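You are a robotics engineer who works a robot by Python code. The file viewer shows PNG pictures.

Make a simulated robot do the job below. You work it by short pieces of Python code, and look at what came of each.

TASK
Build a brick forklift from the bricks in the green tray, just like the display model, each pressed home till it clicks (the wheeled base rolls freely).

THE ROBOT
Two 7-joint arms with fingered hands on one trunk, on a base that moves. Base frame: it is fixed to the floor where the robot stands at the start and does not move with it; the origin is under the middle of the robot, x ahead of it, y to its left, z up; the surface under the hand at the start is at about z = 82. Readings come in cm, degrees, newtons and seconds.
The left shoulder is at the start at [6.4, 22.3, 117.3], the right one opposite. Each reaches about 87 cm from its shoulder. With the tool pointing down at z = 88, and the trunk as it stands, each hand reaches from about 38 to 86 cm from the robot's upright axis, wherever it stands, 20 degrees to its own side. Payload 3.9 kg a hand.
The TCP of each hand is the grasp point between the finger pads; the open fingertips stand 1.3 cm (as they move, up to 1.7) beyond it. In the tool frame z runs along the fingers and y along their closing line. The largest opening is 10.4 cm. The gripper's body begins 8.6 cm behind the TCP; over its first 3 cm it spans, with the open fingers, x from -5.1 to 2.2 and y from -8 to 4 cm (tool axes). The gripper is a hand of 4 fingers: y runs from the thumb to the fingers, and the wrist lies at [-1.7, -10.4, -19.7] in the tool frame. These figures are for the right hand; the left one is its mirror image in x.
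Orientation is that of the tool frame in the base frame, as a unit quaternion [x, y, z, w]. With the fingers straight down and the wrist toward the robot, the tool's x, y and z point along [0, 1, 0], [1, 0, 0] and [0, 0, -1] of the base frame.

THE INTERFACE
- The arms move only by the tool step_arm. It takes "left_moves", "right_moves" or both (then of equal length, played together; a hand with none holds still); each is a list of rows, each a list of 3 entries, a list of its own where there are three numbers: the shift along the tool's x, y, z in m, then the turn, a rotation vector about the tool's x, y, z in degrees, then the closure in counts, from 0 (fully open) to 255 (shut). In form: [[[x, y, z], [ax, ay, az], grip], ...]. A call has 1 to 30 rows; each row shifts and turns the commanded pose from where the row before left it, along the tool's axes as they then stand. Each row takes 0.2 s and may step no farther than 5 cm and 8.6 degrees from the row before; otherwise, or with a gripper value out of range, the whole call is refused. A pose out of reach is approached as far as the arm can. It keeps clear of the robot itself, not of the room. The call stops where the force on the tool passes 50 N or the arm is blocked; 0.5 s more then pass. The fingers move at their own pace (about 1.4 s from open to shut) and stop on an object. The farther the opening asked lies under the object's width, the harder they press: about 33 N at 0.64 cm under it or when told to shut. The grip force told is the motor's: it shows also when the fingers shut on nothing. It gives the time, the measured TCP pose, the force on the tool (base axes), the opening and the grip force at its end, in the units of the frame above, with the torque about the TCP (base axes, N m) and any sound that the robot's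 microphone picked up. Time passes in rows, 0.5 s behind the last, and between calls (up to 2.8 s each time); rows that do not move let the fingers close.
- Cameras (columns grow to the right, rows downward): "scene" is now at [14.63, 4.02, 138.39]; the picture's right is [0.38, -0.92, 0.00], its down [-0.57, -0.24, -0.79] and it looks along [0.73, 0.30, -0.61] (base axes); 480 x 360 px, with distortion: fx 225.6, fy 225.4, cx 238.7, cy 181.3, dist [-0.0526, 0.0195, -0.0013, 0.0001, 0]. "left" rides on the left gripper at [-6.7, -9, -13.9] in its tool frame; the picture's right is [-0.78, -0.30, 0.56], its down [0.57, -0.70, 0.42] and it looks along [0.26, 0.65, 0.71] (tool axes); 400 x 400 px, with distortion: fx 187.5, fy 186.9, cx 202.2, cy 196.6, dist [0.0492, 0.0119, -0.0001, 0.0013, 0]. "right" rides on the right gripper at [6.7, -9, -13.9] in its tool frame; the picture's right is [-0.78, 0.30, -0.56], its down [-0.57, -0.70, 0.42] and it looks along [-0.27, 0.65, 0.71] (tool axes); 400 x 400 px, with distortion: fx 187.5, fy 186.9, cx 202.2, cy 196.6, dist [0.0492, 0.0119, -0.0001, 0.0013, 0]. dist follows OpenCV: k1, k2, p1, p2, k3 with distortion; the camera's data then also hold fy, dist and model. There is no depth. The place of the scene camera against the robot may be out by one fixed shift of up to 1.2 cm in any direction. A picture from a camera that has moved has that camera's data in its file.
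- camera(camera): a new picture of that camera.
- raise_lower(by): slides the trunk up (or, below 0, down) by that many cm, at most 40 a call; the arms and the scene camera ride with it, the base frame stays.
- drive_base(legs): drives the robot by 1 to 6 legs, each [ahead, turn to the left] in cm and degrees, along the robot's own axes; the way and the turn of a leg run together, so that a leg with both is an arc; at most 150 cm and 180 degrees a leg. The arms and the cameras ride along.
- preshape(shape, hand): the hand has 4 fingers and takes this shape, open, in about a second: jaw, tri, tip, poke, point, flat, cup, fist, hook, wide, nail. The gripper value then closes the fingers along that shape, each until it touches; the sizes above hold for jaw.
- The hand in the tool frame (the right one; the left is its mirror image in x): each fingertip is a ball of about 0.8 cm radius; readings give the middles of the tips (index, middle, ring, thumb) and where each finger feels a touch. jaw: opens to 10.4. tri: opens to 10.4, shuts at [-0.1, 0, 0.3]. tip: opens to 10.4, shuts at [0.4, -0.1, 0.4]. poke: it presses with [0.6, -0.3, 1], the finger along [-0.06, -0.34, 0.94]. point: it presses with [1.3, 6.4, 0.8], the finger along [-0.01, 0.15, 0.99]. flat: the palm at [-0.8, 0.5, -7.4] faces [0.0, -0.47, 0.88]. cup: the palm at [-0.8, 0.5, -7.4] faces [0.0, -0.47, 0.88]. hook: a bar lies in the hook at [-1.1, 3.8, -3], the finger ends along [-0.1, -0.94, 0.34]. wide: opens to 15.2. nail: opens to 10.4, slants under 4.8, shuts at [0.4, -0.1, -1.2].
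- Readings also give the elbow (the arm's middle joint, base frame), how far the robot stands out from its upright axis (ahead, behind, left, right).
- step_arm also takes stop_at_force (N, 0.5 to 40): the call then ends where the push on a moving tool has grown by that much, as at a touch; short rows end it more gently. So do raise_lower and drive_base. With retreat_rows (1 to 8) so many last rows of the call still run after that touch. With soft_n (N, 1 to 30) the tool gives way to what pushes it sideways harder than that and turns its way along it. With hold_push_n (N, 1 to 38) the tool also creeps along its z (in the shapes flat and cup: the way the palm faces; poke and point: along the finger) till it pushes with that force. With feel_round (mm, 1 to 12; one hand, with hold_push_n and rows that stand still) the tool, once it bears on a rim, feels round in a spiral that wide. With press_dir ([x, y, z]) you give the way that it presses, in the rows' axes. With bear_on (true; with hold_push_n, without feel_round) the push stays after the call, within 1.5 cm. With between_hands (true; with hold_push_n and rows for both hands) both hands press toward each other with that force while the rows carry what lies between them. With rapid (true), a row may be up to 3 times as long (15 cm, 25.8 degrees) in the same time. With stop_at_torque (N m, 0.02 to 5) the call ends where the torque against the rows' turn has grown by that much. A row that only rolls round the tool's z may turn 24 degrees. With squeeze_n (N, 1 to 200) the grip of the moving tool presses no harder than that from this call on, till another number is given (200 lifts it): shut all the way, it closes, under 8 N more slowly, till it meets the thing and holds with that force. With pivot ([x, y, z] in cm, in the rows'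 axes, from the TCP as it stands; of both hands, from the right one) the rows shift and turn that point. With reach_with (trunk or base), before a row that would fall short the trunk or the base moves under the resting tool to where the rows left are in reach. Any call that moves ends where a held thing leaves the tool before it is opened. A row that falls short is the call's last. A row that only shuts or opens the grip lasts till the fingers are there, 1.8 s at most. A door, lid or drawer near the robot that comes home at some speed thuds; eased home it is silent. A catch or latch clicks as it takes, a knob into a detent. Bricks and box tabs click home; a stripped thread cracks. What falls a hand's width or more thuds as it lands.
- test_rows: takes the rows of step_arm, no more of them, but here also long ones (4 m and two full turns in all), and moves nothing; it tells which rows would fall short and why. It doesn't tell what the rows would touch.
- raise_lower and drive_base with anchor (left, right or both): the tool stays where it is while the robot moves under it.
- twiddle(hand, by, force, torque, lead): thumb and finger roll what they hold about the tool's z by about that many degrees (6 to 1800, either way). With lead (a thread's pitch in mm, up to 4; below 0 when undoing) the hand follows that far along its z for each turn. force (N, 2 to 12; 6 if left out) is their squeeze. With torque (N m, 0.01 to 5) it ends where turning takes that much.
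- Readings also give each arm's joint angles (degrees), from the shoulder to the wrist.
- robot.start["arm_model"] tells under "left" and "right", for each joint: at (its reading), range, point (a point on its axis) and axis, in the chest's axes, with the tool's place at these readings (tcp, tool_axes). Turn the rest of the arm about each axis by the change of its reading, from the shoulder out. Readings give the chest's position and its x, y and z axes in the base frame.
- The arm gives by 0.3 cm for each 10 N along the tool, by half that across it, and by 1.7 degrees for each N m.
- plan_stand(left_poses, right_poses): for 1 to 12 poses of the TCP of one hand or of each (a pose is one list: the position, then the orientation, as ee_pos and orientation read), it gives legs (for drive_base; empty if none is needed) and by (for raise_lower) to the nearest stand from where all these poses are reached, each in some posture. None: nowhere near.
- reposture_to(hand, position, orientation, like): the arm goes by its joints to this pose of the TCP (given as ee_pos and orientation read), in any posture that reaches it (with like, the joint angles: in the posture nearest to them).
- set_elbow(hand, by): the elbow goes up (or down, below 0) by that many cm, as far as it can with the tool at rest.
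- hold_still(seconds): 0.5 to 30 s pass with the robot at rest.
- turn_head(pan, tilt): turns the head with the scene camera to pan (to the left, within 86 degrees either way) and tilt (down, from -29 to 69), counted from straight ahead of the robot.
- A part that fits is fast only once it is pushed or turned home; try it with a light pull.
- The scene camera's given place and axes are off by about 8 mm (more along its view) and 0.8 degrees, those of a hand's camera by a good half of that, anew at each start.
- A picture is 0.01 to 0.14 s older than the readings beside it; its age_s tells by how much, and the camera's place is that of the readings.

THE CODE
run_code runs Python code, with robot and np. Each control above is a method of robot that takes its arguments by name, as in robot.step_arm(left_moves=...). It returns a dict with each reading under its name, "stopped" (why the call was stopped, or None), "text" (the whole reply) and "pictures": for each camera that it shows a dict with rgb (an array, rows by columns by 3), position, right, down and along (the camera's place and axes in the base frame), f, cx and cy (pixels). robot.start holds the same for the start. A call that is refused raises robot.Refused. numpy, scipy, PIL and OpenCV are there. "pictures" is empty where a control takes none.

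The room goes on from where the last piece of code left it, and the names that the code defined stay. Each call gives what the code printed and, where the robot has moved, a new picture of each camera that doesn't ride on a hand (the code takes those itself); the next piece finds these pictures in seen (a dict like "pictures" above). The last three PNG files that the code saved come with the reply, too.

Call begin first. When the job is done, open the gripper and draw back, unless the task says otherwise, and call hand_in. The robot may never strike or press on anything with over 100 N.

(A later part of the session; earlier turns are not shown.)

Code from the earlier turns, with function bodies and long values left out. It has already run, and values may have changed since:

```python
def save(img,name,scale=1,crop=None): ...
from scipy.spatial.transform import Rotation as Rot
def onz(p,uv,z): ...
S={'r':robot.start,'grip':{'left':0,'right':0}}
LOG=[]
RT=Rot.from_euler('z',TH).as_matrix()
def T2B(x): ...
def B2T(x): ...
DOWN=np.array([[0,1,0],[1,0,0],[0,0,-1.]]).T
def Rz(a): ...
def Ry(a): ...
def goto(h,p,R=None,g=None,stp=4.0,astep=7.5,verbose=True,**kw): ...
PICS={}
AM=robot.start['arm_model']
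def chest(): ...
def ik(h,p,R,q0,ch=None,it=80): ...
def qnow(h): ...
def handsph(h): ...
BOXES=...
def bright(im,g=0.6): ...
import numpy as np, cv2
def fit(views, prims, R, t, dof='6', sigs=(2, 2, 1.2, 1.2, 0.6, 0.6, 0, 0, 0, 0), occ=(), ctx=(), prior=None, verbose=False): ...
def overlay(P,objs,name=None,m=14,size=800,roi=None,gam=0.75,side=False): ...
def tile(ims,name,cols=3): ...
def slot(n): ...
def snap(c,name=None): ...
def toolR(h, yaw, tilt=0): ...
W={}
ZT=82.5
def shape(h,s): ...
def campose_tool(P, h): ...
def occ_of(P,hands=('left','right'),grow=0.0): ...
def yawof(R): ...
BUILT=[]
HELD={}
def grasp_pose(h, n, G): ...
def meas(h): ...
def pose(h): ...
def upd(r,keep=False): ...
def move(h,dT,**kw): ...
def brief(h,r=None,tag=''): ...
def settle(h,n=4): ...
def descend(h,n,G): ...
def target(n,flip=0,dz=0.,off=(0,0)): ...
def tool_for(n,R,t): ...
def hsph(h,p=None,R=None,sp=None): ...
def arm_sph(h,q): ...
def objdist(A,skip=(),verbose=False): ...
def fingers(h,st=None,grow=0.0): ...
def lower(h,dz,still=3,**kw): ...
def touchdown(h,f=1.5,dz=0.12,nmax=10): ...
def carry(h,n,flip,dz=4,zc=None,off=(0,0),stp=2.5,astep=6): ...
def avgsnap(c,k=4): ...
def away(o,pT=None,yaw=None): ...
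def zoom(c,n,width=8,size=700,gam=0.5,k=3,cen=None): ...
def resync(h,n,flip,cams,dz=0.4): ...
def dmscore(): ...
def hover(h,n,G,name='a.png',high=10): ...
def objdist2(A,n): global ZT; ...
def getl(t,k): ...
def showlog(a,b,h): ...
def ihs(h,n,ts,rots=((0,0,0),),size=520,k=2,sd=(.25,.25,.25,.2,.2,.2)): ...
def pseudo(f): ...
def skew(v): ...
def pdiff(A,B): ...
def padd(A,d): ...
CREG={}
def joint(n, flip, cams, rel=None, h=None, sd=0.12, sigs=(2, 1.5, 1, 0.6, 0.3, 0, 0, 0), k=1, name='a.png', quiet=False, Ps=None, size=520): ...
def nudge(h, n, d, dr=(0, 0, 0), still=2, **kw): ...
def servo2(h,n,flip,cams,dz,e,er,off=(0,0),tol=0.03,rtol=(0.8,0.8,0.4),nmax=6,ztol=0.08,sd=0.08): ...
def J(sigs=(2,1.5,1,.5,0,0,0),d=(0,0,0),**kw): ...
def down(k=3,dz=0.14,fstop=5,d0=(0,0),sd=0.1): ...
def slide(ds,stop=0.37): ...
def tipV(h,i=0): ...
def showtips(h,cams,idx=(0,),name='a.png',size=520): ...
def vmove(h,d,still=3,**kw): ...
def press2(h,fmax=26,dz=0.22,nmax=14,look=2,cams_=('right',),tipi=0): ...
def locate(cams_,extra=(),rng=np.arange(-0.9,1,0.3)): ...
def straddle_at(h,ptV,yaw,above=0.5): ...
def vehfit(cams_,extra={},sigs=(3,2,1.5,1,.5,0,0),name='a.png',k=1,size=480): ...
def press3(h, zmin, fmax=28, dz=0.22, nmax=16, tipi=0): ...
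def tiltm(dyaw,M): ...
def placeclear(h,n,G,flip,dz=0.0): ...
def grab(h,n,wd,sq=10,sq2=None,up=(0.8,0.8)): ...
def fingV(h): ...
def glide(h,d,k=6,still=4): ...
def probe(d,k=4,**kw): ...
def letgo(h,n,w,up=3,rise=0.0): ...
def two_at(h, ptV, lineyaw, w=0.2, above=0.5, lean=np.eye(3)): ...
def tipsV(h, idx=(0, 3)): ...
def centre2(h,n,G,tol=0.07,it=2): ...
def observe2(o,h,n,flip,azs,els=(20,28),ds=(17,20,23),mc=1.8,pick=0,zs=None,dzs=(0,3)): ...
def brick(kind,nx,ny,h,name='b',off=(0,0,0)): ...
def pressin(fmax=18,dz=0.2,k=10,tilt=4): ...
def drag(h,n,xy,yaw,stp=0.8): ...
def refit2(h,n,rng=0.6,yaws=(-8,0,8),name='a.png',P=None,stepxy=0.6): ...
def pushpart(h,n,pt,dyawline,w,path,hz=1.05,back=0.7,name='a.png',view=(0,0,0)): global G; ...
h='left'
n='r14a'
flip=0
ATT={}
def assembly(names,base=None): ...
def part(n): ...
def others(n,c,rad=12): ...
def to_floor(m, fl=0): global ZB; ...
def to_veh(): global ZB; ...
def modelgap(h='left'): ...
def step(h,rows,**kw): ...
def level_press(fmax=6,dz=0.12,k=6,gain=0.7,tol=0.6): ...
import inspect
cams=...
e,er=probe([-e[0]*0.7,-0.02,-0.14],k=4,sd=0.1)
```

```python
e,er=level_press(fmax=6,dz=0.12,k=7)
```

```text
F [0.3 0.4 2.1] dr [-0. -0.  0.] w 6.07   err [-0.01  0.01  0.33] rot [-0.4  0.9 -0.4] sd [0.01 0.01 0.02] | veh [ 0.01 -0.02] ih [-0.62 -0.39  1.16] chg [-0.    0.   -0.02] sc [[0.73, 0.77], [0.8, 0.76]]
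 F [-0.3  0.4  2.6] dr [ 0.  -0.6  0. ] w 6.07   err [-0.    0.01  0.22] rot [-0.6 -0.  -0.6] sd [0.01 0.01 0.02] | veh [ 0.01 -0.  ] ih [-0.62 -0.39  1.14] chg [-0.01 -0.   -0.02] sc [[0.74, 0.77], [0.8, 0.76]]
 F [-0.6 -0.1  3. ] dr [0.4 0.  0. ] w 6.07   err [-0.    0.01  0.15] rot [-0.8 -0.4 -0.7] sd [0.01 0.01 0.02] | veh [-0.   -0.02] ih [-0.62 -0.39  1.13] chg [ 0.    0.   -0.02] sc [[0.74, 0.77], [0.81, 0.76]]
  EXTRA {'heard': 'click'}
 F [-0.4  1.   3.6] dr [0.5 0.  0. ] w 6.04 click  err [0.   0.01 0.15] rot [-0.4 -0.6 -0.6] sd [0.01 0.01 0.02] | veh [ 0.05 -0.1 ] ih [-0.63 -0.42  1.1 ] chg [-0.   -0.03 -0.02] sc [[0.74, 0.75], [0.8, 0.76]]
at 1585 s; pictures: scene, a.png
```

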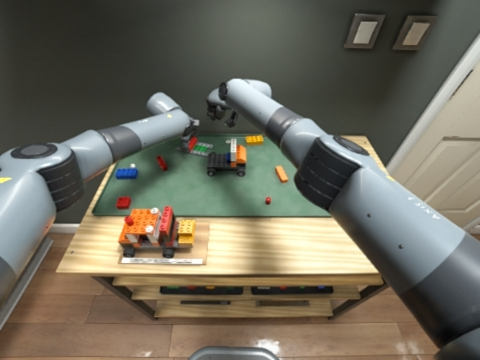

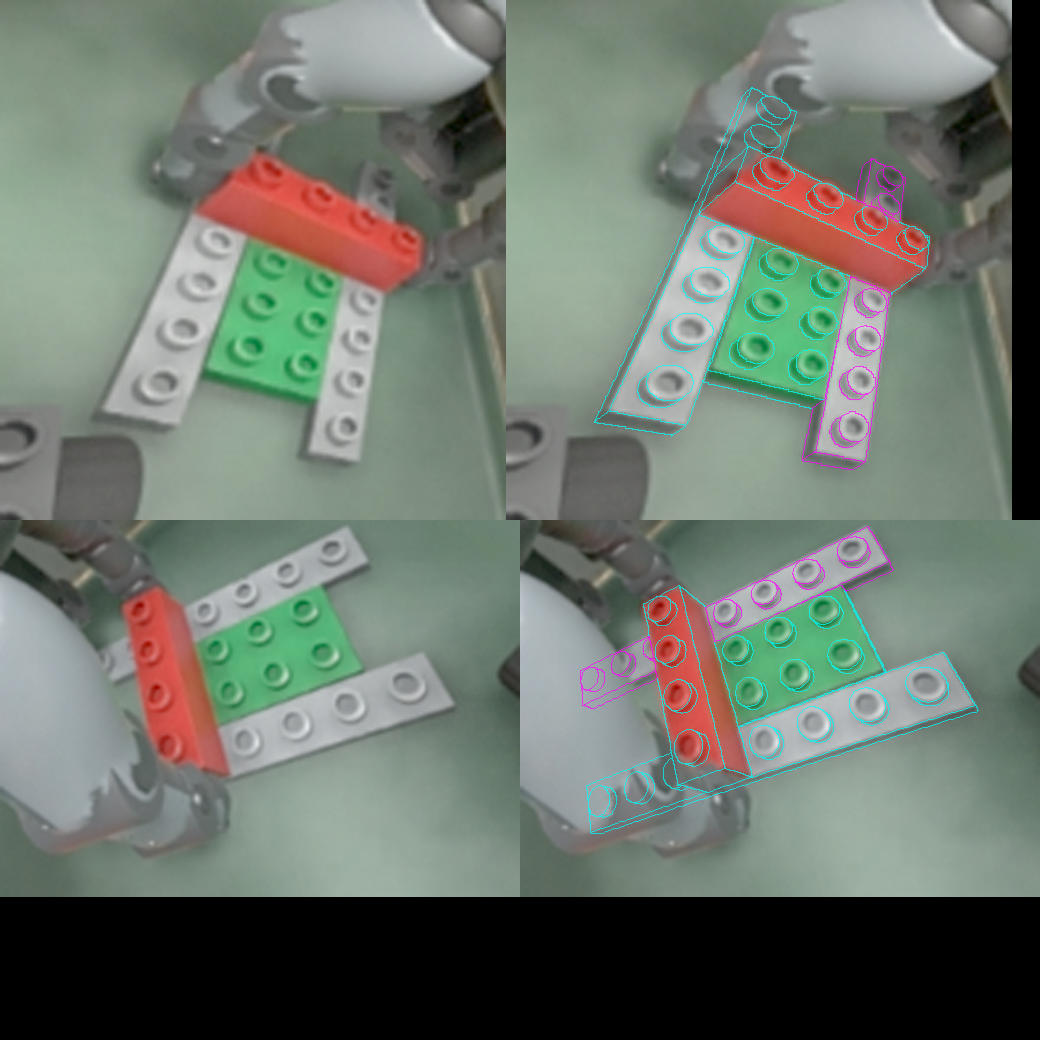

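```python
k0=len(LOG)
lower(h,-0.2,still=4);brief(h)
lower(h,-0.6,still=4);brief(h)
lower(h,-1.2,still=4);brief(h)
print([getl(t,'heard') for t in LOG[k0:] if getl(t,'heard')])
ATT['r14a'].append('g_r');BUILT[:]=[];W.pop('g_r',None)
ims=[zoom('right',n,width=18,size=500,cen=target(n)[1]+[0,0,1.5])]
ims.append(ihs(h,n,[HELD[n][2]],size=500))
tile(ims,'a.png',2)
def evalplace(hh_,m,Rb,tb,G,fl):
    R=Rb@Rz(fl);t=tb+Rb@slot(m);Rt=R@Rz(G['dyaw'])@DOWN;p=t+R@np.array(G['pt'],float)-Rt@np.array(G['tp'],float)
    q,e_,mm=ik(hh_,p,Rt,qnow(hh_));A=hsph(hh_,p,Rt) if S['r'][hh_+'_shape']=='tip' else None
    return p,Rt,q,e_,mm
GR=dict(dyaw=82.5,pt=(0,0,1.08),tp=(0.5,-0.1,0.36),w=8,hov=3.2)
spL=np.r_[fingers('left'),handsph('left')[-3:]];spR=spL*[-1,1,1,1]
for (x,y,a) in [(71.5,11,88),(71.5,7,88),(71.5,3,88),(70.5,3,88),(70.5,7,95),(71,9,100),(71,9,110)]:
    Rb=RT@Rz(a);tb=T2B([x,y,ZT]);out=[]
    for m in ('y24','o14b'):
        p,Rt,q,e_,mm=evalplace('right',m,Rb,tb,GR,180);A=hsph('right',p,Rt,spR)
        z=ZT;ZT=0;d1=objdist(A,skip=('base',m));d2=objdist(arm_sph('right',q),skip=('base',m));ZT=z
        out.append((m,round(e_,2),round(mm),round(d1[0],1),d1[1],round(d2[0],1),d2[1]))
    print(x,y,a,out)
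```

```text
T [92.28 18.27 84.29] F [-1.9  0.7  1.6] M [-0.02  0.02 -0.04] w 6.05 gf 10.3 tips [[-1.04, 3.36, 0.39], [1.0, -0.11, -5.68], [-0.03, -4.14, 0.37]] {'mean force': [-0.71, -0.48, 1.51], 'touch': [[-0.92, 2.87, 0.34], None, None, [-0.06, -3.42, 0.3]]} 
 T [92.29 18.27 85.01] F [-0.4  0.5 -0.3] M [-0.02 -0.03  0.  ] w 6.05 gf 10.5 tips [[-1.04, 3.36, 0.39], [1.0, -0.11, -5.68], [-0.03, -4.14, 0.37]] {'mean force': [-0.19, 0.01, -0.18], 'touch': [[-0.95, 2.88, 0.41], None, None, [-0.03, -3.45, 0.27]]} 
 T [92.34 18.35 86.04] F [ 0.6  0.2 -0.4] M [ 0.02  0.02 -0.05] w 6.05 gf 10.3 tips [[-1.04, 3.36, 0.39], [1.0, -0.11, -5.68], [-0.03, -4.14, 0.37]] {'mean force': [-0.09, -0.11, -0.25], 'touch': [[-0.98, 2.86, 0.4], None, None, [-0.13, -3.41, 0.22]]} 
[]
  ih 0.75 [-0.6  -0.42  1.19] [-0.6  1.5  1.3] z 84.98
71.5 11 88 [('y24', np.float64(0.0), 18, np.float64(3.4), 'model', np.float64(3.2), 'model'), ('o14b', np.float64(0.0), 27, np.float64(2.0), 'veh', np.float64(2.5), 'model')]
71.5 7 88 [('y24', np.float64(0.0), 24, np.float64(2.6), 'veh', np.float64(2.7), 'model'), ('o14b', np.float64(0.0), 26, np.float64(0.3), 'veh', np.float64(3.3), 'model')]
71.5 3 88 [('y24', np.float64(0.0), 27, np.float64(1.1), 'veh', np.float64(2.6), 'model'), ('o14b', np.float64(0.0), 26, np.float64(0.3), 'veh', np.float64(4.2), 'model')]
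70.5 3 88 [('y24', np.float64(0.0), 26, np.float64(1.8), 'veh', np.float64(2.5), 'model'), ('o14b', np.float64(0.0), 25, np.float64(1.3), 'veh', np.float64(3.9), 'model')]
70.5 7 95 [('y24', np.float64(0.0), 27, np.float64(0.9), 'model', np.float64(2.5), 'model'), ('o14b', np.float64(0.0), 29, np.float64(1.4), 'model', np.float64(3.0), 'model')]
71 9 100 [('y24', np.float64(0.0), 26, np.float64(0.3), 'model', np.float64(2.6), 'model'), ('o14b', np.float64(0.0), 33, np.float64(1.2), 'model', np.float64(3.1), 'model')]
71 9 110 [('y24', np.float64(0.0), 31, np.float64(-0.5), 'model', np.float64(2.5), 'model'), ('o14b', np.float64(0.0), 38, np.float64(0.3), 'model', np.float64(3.4), 'model')]
at 1588 s; pictures: scene, a.png
```

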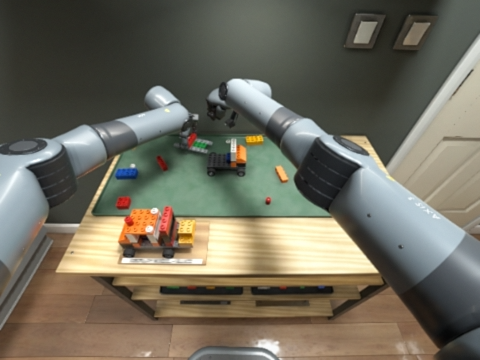

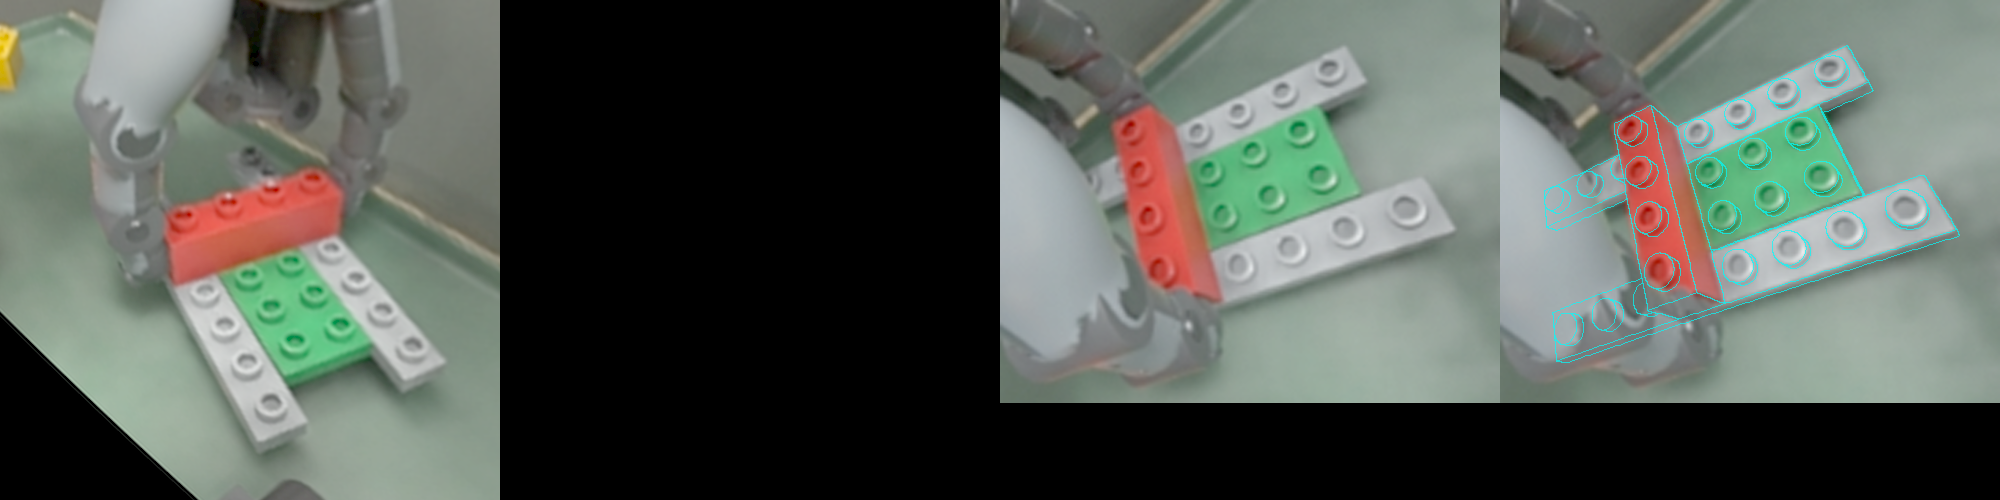

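```python
away('right')
W['base']=(RT@Rz(87),T2B([71.8,10.8,ZT]));CREG.clear()
carry(h,n,flip,dz=2.0,zc=91)
print('gap',modelgap(h),S['r']['left_elbow'])
im=ihs(h,n,[HELD[n][2]],size=400)
p,R=tool_for(n,*target(n,flip,0.35));goto(h,p,R,stp=0.8,stop_at_force=3,verbose=False);settle(h,2);brief(h)
touchdown(h,f=0.9)
```

```text
carry to [72.46 17.06 86.31] yaw 6 [ 45.  61. -64. 113.  32. -66.  78.] 0.0 31
  to other arm 33.3
 T [72.52 17.17 86.31] F [ 0.4 -0.6  0.2] M [-0.01 -0.01 -0.01] w 6.05 gf 10.1 tips [[-1.04, 3.36, 0.39], [1.0, -0.11, -5.68], [0.0, -4.01, 0.33]] {'mean force': [0.18, -0.06, -0.23], 'touch': [[-0.87, 2.84, 0.4], None, None, [0.03, -3.35, 0.27]]} 
gap 4.768872907818354 [21.6, 55.69, 113.72]
  ih 0.75 [-0.59 -0.42  1.19] [-0.5  1.8  1.3] z 85.12
 T [72.49 17.04 84.69] F [-0.6  0.4  0.4] M [0. 0. 0.] w 6.05 gf 9.9 tips [[-1.04, 3.36, 0.39], [1.0, -0.11, -5.68], [0.0, -4.01, 0.33]] {'mean force': [-0.48, 0.11, 0.0], 'touch': [[-0.95, 2.9, 0.32], None, None, [-0.12, -3.34, 0.26]]} 
  touch at z 84.36 F 2.0
at 1605 s; pictures: scene
```

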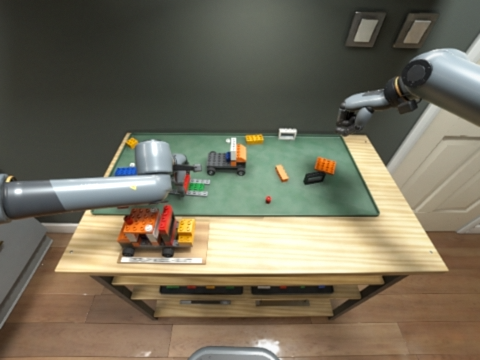

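```python
letgo(h,n,8.2,up=5)
UNIT=['r14a','green','g_l','g_r'];ATT.pop('r14a');BUILT[:]=UNIT
for m in UNIT: W[m]=(np.eye(3),np.zeros(3))
out=vehfit(['left'],sigs=(3,2,1.5,1,.5,0,0),name='a.png')
```

```text
T [72.38 17.12 84.37] F [-0.3 -0.3  0.4] M [0.01 0.02 0.  ] w 6.04 gf 10.0 tips [[-1.04, 3.36, 0.39], [1.0, -0.11, -5.68], [0.03, -4.03, 0.37]] {'mean force': [-0.18, 0.06, 0.91], 'touch': [[-0.93, 2.91, 0.39], None, None, [-0.02, -3.43, 0.24]]} 
  opened T [72.38 17.11 84.37] F [-0.   0.2  0.4] M [-0.01 -0.02  0.01] w 8.4 gf 0.1 tips [[-1.15, 4.79, 0.38], [1.12, -0.3, -4.64], [0.05, -4.97, 0.34]] {'mean force': [-0.15, 0.1, 0.2]} 
  veh left [71.76 10.9  82.5 ] yaw 87.2 [0.76]
at 1616 s; pictures: scene, a.png
```

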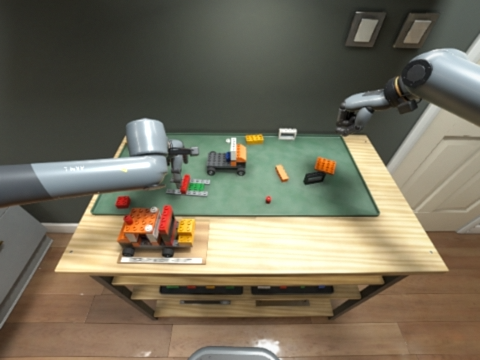

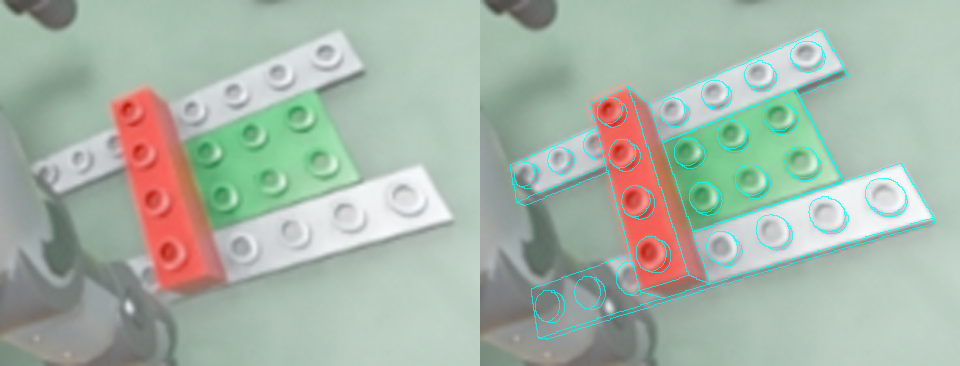

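```python
away('left',[78,34,101],-30)
h='right';n='y24';shape(h,'tip')
G=dict(dyaw=82.5,pt=(0,0,1.08),tp=(0.5,-0.1,0.36),w=8.0,hov=3.2)
P=hover(h,n,G)
```

```text
hover [96.21 -5.43 83.94] yaw 90 [ 69.  17. -47.  34.  90. -68. -73.] 11.69 32 other arm 31.2 forearm (np.float64(11.633384502475764), 'veh')
Traceback (most recent call last):
  File "code217", line 4, in <module>
    P=hover(h,n,G)
  File "code93", line 9, in hover
    if e_>0.3 or d<1: raise Halt('reach')
                      ^^^^^^^^^^^^^^^^^^^
Halt: reach
at 1622 s; pictures: scene
```

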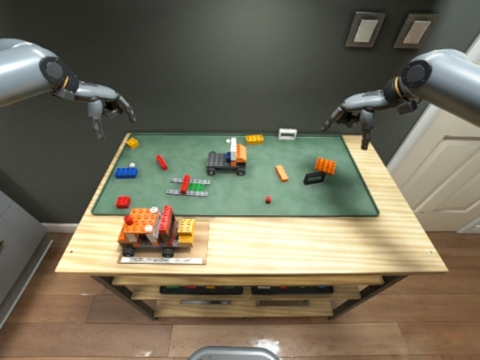

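```python
print({k:v for k,v in S['r'].items() if 'out' in k or 'stand' in k or 'chest' in k})
for m,pt in (('y24',1.08),('w_b',2.3)):
  for th in (-15,-20,-25,-30,-35,-40):
    G=dict(dyaw=82.5,pt=(0,0,pt),tp=(0.5,-0.1,0.36),w=8.0,hov=3.2,tilt=Ry(th))
    p,R=grasp_pose(h,m,G);q,e_,mm=ik(h,p,R,qnow(h));A=hsph(h,p,R)
    print(m,th,q.round(),round(e_,2),round(mm),objdist2(A,m),'floor %.2f'%(A[:,2]-A[:,3]-ZT).min(),objdist(arm_sph(h,q)))
print(BOXES)
```

```text
{'stands out': [70.3, 24.1, 54.5, 54.0], 'chest position': [12.33, 4.68, 117.32], 'chest axes': [[0.9351, 0.3544, -0.0003], [-0.3544, 0.9351, -0.0001], [0.0002, 0.0002, 1.0]]}
y24 -15 [ 68.  18. -47.  36.  88. -54. -80.] 6.86 34 (2.55, 'l_r') floor -0.11 (np.float64(11.074927933092514), 'veh')
y24 -20 [ 69.  16. -48.  32.  90. -55. -85.] 7.01 30 (2.55, 'l_r') floor -0.16 (np.float64(10.30594676146135), 'veh')
y24 -25 [  79.    5.  -43.    5.   95.  -51. -103.] 4.83 3 (2.55, 'l_r') floor -0.21 (np.float64(10.390792470213384), 'veh')
y24 -30 [  77.    6.  -42.    8.   95.  -49. -105.] 4.26 6 (2.2, 'veh') floor -0.25 (np.float64(9.877703236119668), 'veh')
y24 -35 [  75.    8.  -42.   13.   95.  -46. -107.] 3.1 11 (1.54, 'veh') floor -0.29 (np.float64(9.744346608768062), 'veh')
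y24 -40 [  75.    8.  -39.   12.   95.  -42. -113.] 1.66 10 (0.93, 'veh') floor -0.33 (np.float64(9.707422213857022), 'veh')
w_b -15 [ 68.  25. -45.  31.  91. -60. -82.] 8.83 29 (1.19, 'wall') floor 1.11 (np.float64(12.675723506346877), 'kwin')
w_b -20 [ 67.  25. -44.  32.  91. -56. -85.] 7.45 30 (1.64, 'wall') floor 1.06 (np.float64(12.216702304594612), 'kwin')
w_b -25 [ 66.  25. -44.  34.  90. -52. -87.] 5.91 32 (2.12, 'wall') floor 1.01 (np.float64(11.763794773670835), 'kwin')
w_b -30 [ 65.  26. -43.  36.  88. -46. -88.] 3.91 34 (2.6, 'wall') floor 0.97 (np.float64(11.48791811196089), 'kwin')
w_b -35 [  76.   15.  -37.    6.   95.  -46. -111.] 3.16 4 (3.05, 'y24') floor 0.93 (np.float64(10.848085886378769), 'kwin')
w_b -40 [  73.   17.  -36.   11.   95.  -43. -113.] 2.28 9 (3.01, 'y24') floor 0.89 (np.float64(10.169066329056069), 'kwin')
{'table': ([47, -52, 0], [110, 46, 83]), 'tray': ([60, -40, 0], [100, 42, 88]), 'model': ([48, 9, 0], [58, 30, 96]), 'wall': ([103, -200, 0], [200, 200, 300])}
at 1622 s; pictures: none, as the robot has not moved
```

```python
print({k:v for k,v in S['r'].items() if 'head' in k})
r=upd(robot.turn_head(pan=0,tilt=69));P=snap('scene');save(bright(P['rgb'],0.6),'a.png',2)
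print(r['text'][:1500])
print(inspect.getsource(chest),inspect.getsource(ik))
```

```text
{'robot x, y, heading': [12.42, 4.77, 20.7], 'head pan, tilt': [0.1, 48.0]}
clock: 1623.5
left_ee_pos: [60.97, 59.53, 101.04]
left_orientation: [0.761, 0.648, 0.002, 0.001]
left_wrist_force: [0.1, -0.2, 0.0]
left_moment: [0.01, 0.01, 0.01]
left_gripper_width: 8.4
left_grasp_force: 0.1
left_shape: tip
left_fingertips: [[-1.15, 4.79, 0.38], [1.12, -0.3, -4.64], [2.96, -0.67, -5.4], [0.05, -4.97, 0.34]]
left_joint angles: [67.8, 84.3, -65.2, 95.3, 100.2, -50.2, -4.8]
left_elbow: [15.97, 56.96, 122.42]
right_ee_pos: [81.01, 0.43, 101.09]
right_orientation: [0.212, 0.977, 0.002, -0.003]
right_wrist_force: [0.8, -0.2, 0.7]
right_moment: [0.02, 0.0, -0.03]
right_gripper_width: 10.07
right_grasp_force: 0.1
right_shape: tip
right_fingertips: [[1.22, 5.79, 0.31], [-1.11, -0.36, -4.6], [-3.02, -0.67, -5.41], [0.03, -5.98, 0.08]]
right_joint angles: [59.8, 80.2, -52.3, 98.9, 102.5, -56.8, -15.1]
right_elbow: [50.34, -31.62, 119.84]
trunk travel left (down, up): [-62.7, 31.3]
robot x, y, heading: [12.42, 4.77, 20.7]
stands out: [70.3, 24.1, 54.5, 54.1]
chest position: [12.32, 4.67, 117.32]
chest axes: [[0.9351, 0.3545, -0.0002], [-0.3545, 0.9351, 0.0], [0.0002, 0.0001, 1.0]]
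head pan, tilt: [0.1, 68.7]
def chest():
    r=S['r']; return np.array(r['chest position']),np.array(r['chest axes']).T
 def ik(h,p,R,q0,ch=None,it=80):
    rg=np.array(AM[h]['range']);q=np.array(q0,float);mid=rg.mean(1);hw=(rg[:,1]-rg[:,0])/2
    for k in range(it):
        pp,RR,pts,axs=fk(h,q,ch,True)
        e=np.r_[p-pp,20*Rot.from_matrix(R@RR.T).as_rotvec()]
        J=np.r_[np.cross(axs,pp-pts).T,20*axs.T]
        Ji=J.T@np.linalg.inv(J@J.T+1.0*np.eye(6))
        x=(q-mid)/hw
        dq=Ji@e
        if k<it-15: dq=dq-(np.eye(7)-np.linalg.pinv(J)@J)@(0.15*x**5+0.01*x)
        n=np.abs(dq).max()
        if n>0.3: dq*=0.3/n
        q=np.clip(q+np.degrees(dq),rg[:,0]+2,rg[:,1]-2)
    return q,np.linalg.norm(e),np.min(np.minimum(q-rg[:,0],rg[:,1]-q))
at 1624 s; pictures: scene, a.png
```

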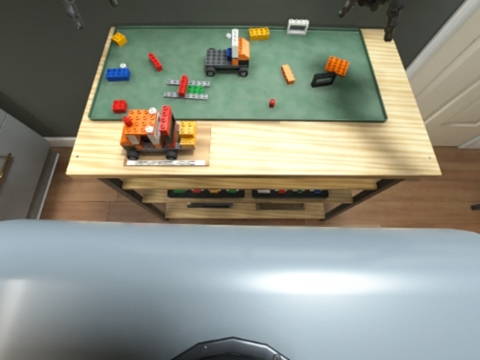

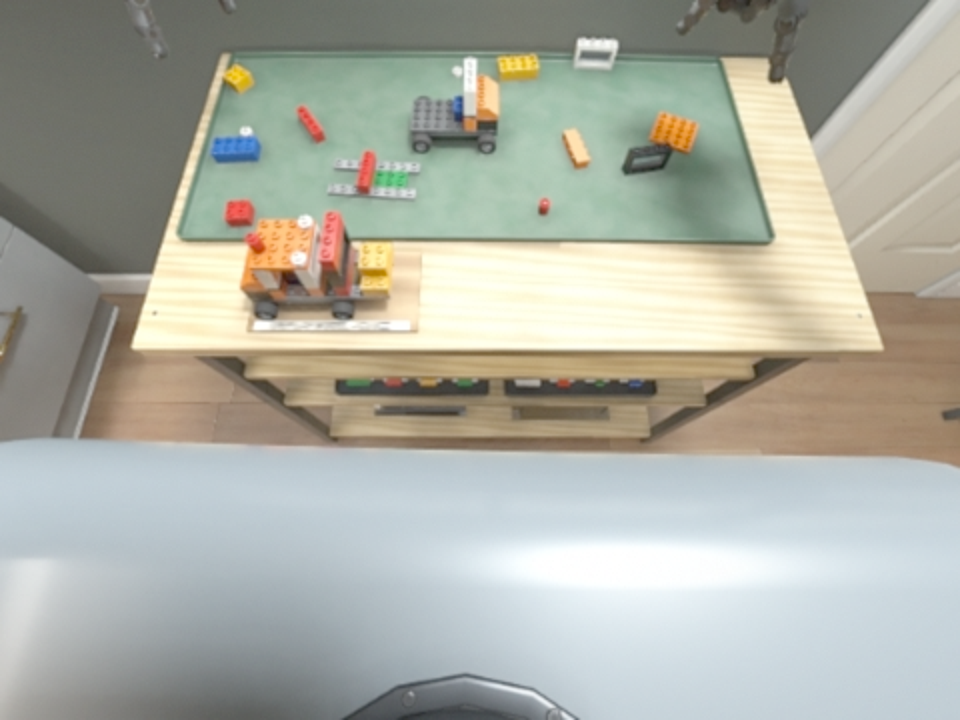

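```python
r=upd(robot.turn_head(pan=0,tilt=48))
print(robot.start.get('stands out'),robot.start.get('robot x, y, heading'))
print(sorted(set(str(getl(t,'stands out')) for t in LOG if getl(t,'stands out')),key=lambda s:eval(s)[0] if s.startswith('[') else 0)[:3])
print([k for k in PICS])
for pT,yw in (([50,-42,103],90),([48,-45,103],80),([52,-40,103],100),([55,-42,105],110)):
    q,e_,mm=ik('right',T2B(pT),toolR('right',yw),qnow('right'));print(pT,yw,q.round(),round(e_,2),round(mm))
```

```text
[66.5, 23.5, 54.6, 38.3] [0.07, 0.06, -0.2]
['[60.1, 24.3, 56.6, 56.8]', '[60.1, 24.3, 53.6, 56.8]', '[60.1, 24.3, 54.5, 56.8]']
['m_near2', 'm_top', 'm2_top', 'm2_rear', 'm2_rn', 'm2_near', 'm2_near_b', 'm2_near_c', 'm3_front', 'm3_fn', 'm3_top', 'sv_left1', 'sv_right0', 'sv_right1', 'f_tri100', 'fr_tri100', 'f_tri180', 'fr_tri180', 'f_tri215', 'fr_tri215', 'f_tip100', 'fr_tip100', 'f_tip180', 'fr_tip180', 'f_tip215', 'fr_tip215', 'f_nail100', 'fr_nail100', 'f_nail180', 'fr_nail180', 'f_nail215', 'fr_nail215', 'f_tri90', 'fr_tri90', 'f_tri170', 'fr_tri170', 'f_tri210', 'fr_tri210', 'f_tip90', 'fr_tip90', 'f_tip170', 'fr_tip170', 'f_tip210', 'fr_tip210', 'f_nail150', 'fr_nail150', 'f_nail210', 'fr_nail210']
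[50, -42, 103] 90 [ 76. 123. -79. 114. 147. -81. -88.] 0.0 17
[48, -45, 103] 80 [ 85. 130. -89. 114. 144. -80. -84.] 0.0 17
[52, -40, 103] 100 [ 59. 116. -60. 110. 148. -84. -93.] 0.0 16
[55, -42, 105] 110 [ 36. 105. -29.  98. 143. -98. -95.] 0.0 17
at 1625 s; pictures: scene
```

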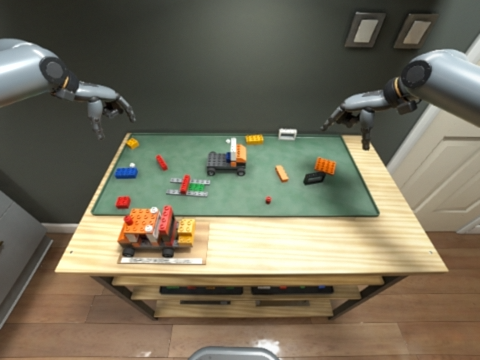

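```python
P=snap('scene');print(B2T(P['position']))
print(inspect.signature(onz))
for uv,z in (((155,318),0),((331,316),0),((240,273),82),((240,347),0),((240,347),20),((240,347),35),((192,355),20),((279,355),20),((240,347),100)):
    print(uv,z,B2T(onz(P,uv,z)).round(1))
save(bright(P['rgb'],0.6),'a.png',4,crop=(120,250,360,360))
```

```text
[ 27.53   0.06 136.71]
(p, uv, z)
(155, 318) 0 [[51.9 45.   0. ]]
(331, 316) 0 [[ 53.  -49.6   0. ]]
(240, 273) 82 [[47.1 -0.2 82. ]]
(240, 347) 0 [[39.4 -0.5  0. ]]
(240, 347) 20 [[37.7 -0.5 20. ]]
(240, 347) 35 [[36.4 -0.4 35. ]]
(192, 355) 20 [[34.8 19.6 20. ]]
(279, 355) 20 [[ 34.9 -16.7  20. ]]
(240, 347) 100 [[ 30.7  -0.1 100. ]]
at 1625 s; pictures: a.png
```

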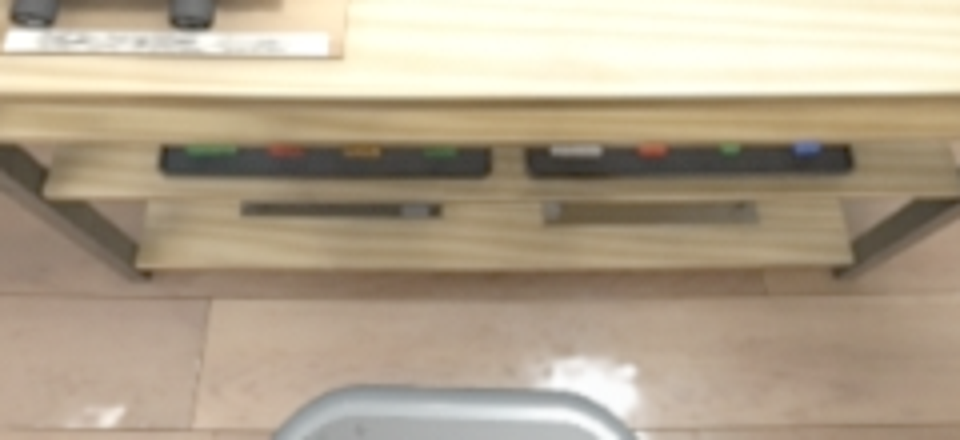

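```python
c0,A0=chest()
def ikstand(h,p,R,dx,dy,da,q0=None):
    ax=np.r_[S['r']['robot x, y, heading'][:2],0];ch=(ax+Rz(da)@(c0-ax)+T2B([dx,dy,0]),Rz(da)@A0)
    return ik(h,p,R,qnow(h) if q0 is None else q0,ch=ch)
for m,pt in (('y24',1.08),('w_b',2.3)):
  for dx,da in ((7,0),(7,10),(6,15),(5,20),(5,25),(4,30)):
    out=[]
    for th in (0,-10,-20):
        G=dict(dyaw=82.5,pt=(0,0,pt),tp=(0.5,-0.1,0.36),w=8.0,hov=3.2,tilt=Ry(th))
        p,R=grasp_pose(h,m,G);q,e_,mm=ikstand(h,p,R,dx,0,da);out.append((th,round(float(e_),1),round(mm),round(q[3])))
    print(m,dx,da,out)
print(np.array(AM['right']['range']))
```

```text
y24 7 0 [(0, 5.0, 34, 36), (-10, 2.5, 3, 5), (-20, 0.0, 29, 31)]
y24 7 10 [(0, 2.4, 32, 34), (-10, 0.0, 36, 38), (-20, 0.0, 58, 61)]
y24 6 15 [(0, 1.7, 33, 35), (-10, 0.0, 43, 45), (-20, 0.0, 58, 64)]
y24 5 20 [(0, 1.4, 23, 25), (-10, 0.0, 47, 50), (-20, 0.0, 59, 67)]
y24 5 25 [(0, 0.0, 26, 28), (-10, 0.0, 48, 59), (-20, 0.0, 61, 73)]
y24 4 30 [(0, 0.0, 32, 34), (-10, 0.0, 48, 60), (-20, 0.0, 61, 74)]
w_b 7 0 [(0, 6.4, 29, 31), (-10, 3.3, 31, 33), (-20, 0.2, 19, 21)]
w_b 7 10 [(0, 3.2, 32, 34), (-10, 0.1, 19, 21), (-20, 0.0, 54, 56)]
w_b 6 15 [(0, 2.6, 34, 36), (-10, 0.0, 30, 32), (-20, 0.0, 55, 59)]
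w_b 5 20 [(0, 2.7, 9, 11), (-10, 0.0, 35, 37), (-20, 0.0, 55, 60)]
w_b 5 25 [(0, 1.5, 6, 8), (-10, 0.0, 44, 48), (-20, 0.0, 57, 66)]
w_b 4 30 [(0, 1.7, 9, 11), (-10, 0.0, 44, 48), (-20, 0.0, 57, 66)]
[[ -66.  170.]
 [ -23.  147.]
 [-147.  147.]
 [   2.  144.]
 [-164.  164.]
 [-115.  115.]
 [-172.  172.]]
at 1625 s; pictures: none, as the robot has not moved
```

```python
r=upd(robot.drive_base(legs=[[7,0]]));print(r['stopped'],r['robot x, y, heading'],r.get('heard'))
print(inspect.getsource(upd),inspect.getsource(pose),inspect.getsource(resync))
for hh_ in ('left','right'): print(B2T(pose(hh_)[0]),B2T(meas(hh_)[0]))
```

```text
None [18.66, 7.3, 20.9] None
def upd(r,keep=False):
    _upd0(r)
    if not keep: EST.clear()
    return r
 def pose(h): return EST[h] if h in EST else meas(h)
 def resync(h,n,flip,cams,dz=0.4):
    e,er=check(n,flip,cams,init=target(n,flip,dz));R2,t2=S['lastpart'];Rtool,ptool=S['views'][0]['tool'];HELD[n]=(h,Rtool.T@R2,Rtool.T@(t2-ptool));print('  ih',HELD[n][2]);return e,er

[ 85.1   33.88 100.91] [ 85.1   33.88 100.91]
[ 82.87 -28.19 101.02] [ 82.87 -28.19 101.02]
at 1626 s; pictures: scene
```

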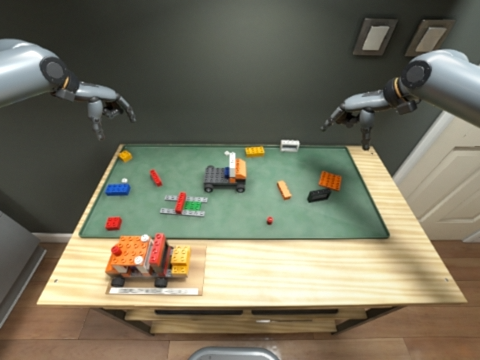

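```python
h='right';n='w_b'
G=dict(dyaw=82.5,pt=(0,0,2.5),tp=(0.5,-0.1,0.36),w=8.2,hov=3.5,tilt=Ry(-28))
P=hover(h,n,G,high=7)
save(bright(P['rgb'],0.6),'b.png',2)
```

```text
hover [ 98.47 -18.2   85.55] yaw 81 [ 59.  31. -38.  49.  82. -54. -81.] 0.0 47 other arm 40.9 forearm (np.float64(8.255533393775579), 'wall')
refit w_b [ 98.38 -18.44  82.5 ] yaw -0.9 moved [ 0.2  -0.17  0.  ] 0.2 [0.64]
  clearance at grasp (np.float64(1.2711928271139925), 'floor') excl. floor (2.22, 'wall') x range low 97.8 99.5 y -14.4 -12.7
at 1636 s; pictures: scene, a.png, b.png
```

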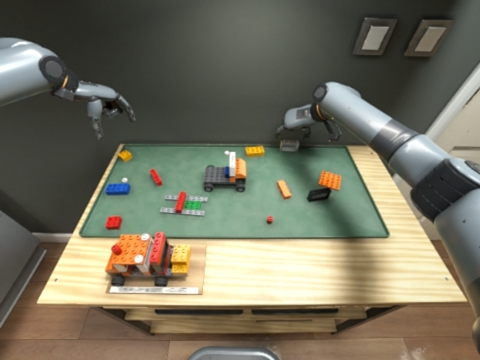

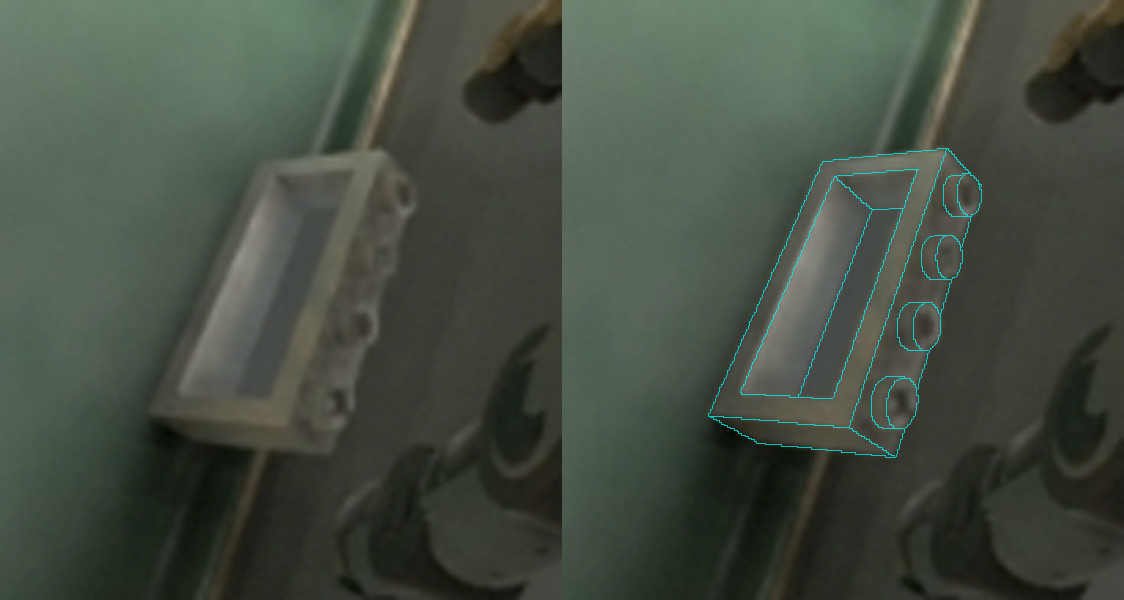

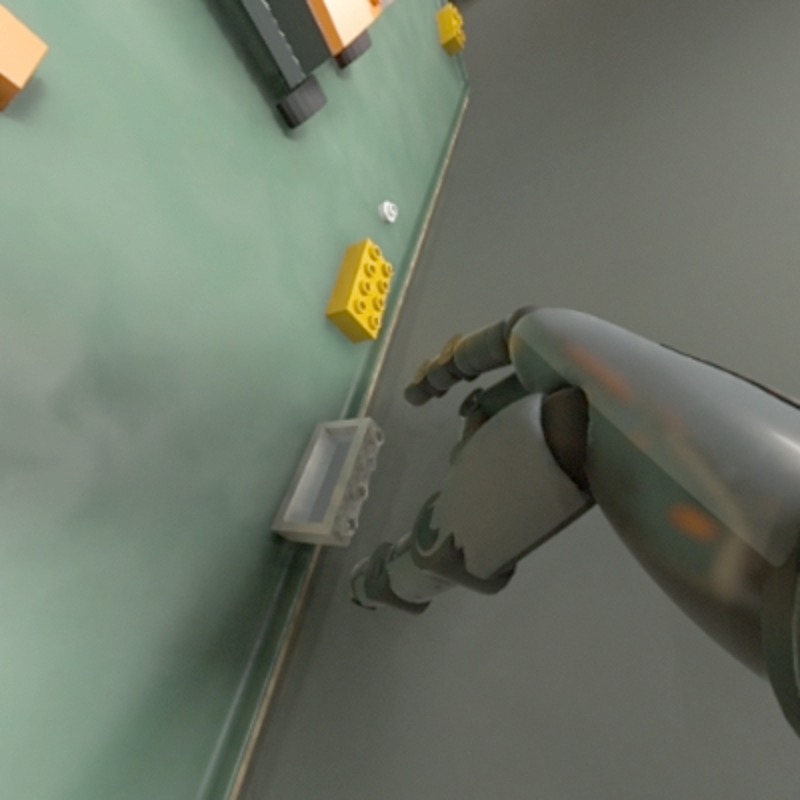

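```python
def ptilt(h,th,sk=7.5):
    s=1 if h=='right' else -1
    return Rot.from_rotvec(np.radians(th)*np.array([s*np.sin(np.radians(sk)),np.cos(np.radians(sk)),0])).as_matrix()
G['tilt']=ptilt(h,-27);G['pre']=1.8
p,R=grasp_pose(h,n,G);print(ik(h,p,R,qnow(h)),objdist2(hsph(h,p,R),n),(hsph(h,p,R)[:,2]-hsph(h,p,R)[:,3]).min())
P=descend(h,n,G)
centre2(h,n,G)
tile([zoom(h,n,width=14,size=600,cen=W[n][1]+[0,0,2])],'a.png',1)
```

```text
(array([ 59.53,  28.1 , -31.06,  42.68,  83.12, -57.4 , -87.51]), np.float64(4.477095072785787e-14), np.float64(40.68153244260951)) (2.19, 'wall') 84.07288042105596
 T [ 98.75 -18.36  85.56] F [-0.4  0.  -0.4] M [ 0.02 -0.01 -0.02] w 8.27 gf 0.2 tips [[1.1, 4.81, 0.47], [-1.06, -0.4, -4.47], [-0.04, -4.87, 0.34]] {'mean force': [-0.15, -0.04, -0.03]} 
in tool [ 0.57 -0.1   0.2 ] want (0.5, -0.1, 0.36) dyaw 1.2 [0.59]
  off [-0.01  0.11  0.13] z 82.29 dyaw -0.7 [0.61]
  off [-0.06  0.13  0.2 ] z 82.26 dyaw -0.3 [0.6]
  off [-0.39  0.62  0.55] z 82.08 dyaw -2.1 [0.63]
at 1642 s; pictures: scene, a.png
```

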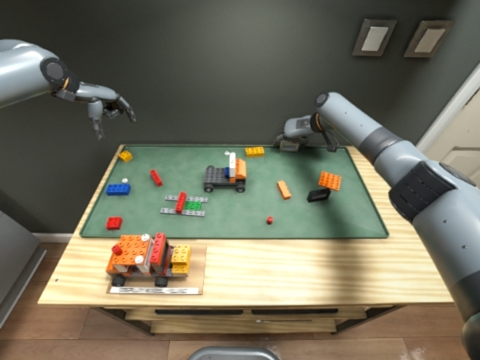

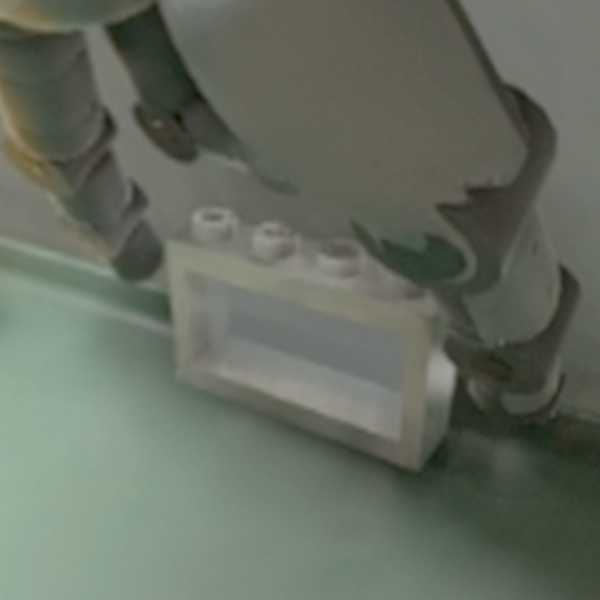

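```python
P=avgsnap(h,5);p,R=campose_tool(P,h);ims=[]
for t0 in ([98.38,-18.44],[98.6,-18.0],[98.2,-18.6]):
    R2,t2,inf=fit([P],part(n),RT@Rz(-0.9),T2B([*t0,ZT]),'xyyaw',sigs=(1.5,1,.5,0,0,0),occ=occ_of(P))
    d=R.T@(t2+R2@np.array(G['pt'],float)-p)-G['tp'];print(B2T(t2),round(yawof(R2),1),d,B2T(R@d),inf['sc'])
im=overlay(P,[(part(n),R2,t2)],'a.png',m=25,size=700,gam=0.45,side=True)
ft=np.array(S['r'][h+'_fingertips']);print(B2T(p+R@ft[0]),B2T(p+R@ft[3]))
```

```text
[ 98.26 -18.44  82.5 ] -1.9 [ 0.2  -0.21 -0.28] [-0.33 -0.18  0.14] [0.57]
[ 98.89 -17.87  82.5 ] -2.1 [-0.27  0.44  0.  ] [0.3  0.39 0.14] [0.62]
[ 98.23 -18.46  82.5 ] -1.7 [ 0.22 -0.23 -0.29] [-0.36 -0.2   0.14] [0.58]
[ 98.79 -13.32  84.78] [ 98.4  -23.06  84.83]
at 1642 s; pictures: a.png
```

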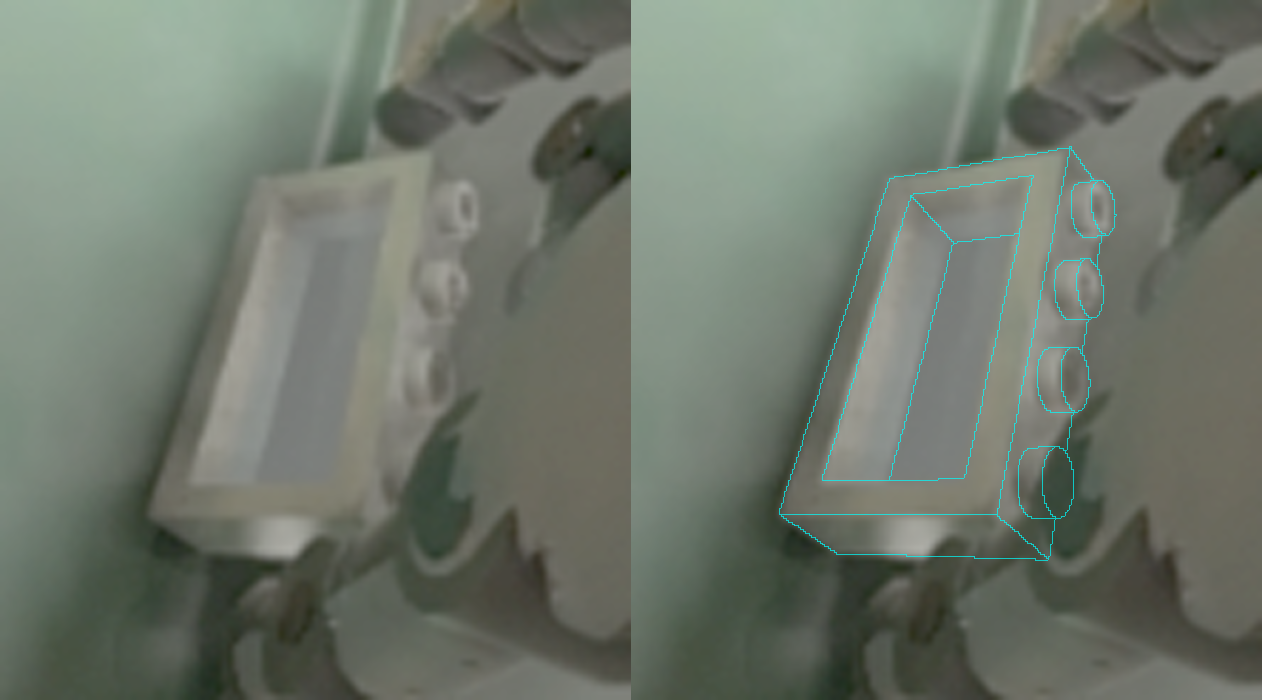

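```python
W[n]=(RT@Rz(-1.5),T2B([98.45,-18.3,ZT]))
p,R=grasp_pose(h,n,G);goto(h,p,R,verbose=False);settle(h,2)
ok=grab(h,n,6.4,12,12)
if ok:
    move(h,[-3,0,2],stp=1.5,verbose=False,stop_at_force=4);settle(h,2)
    tile([ihs(h,n,[HELD[n][2]],size=500)],'a.png',1)
```

```text
shut T [ 98.66 -18.28  85.53] F [ 0.1 -0.4  0. ] M [ 0.01 -0.03  0.01] w 5.95 gf 12.3 tips [[1.0, 3.66, 0.34], [-1.03, -0.45, -5.09], [-0.12, -3.82, 0.29]] {'touch': [[0.9, 3.05, 0.42], None, None, [-0.05, -3.18, 0.25]]} 
  lift T [ 98.72 -18.35  87.25] F [-0.  -0.3  0.1] M [ 0.01 -0.03  0.  ] w 5.94 gf 11.9 tips [[1.0, 3.66, 0.34], [-1.13, -0.28, -5.72], [-0.12, -3.82, 0.29]] {'touch': [[0.85, 3.13, 0.38], None, None, [0.0, -3.15, 0.34]]} 
  held T [ 98.72 -18.33  87.22] F [-0.  -0.4 -0.1] M [-0.01 -0.02 -0.02] w 5.94 gf 12.5 tips [[1.0, 3.66, 0.34], [-1.13, -0.28, -5.72], [-0.12, -3.82, 0.29]] {'mean force': [0.24, 0.69, 0.49], 'touch': [[0.94, 3.0, 0.37], None, None, [-0.02, -3.16, 0.27]]} 
  ih 0.75 [ 1.58 -0.14  2.58] [-0.   0.9 -1.1] z 86.05
at 1649 s; pictures: scene, a.png
```

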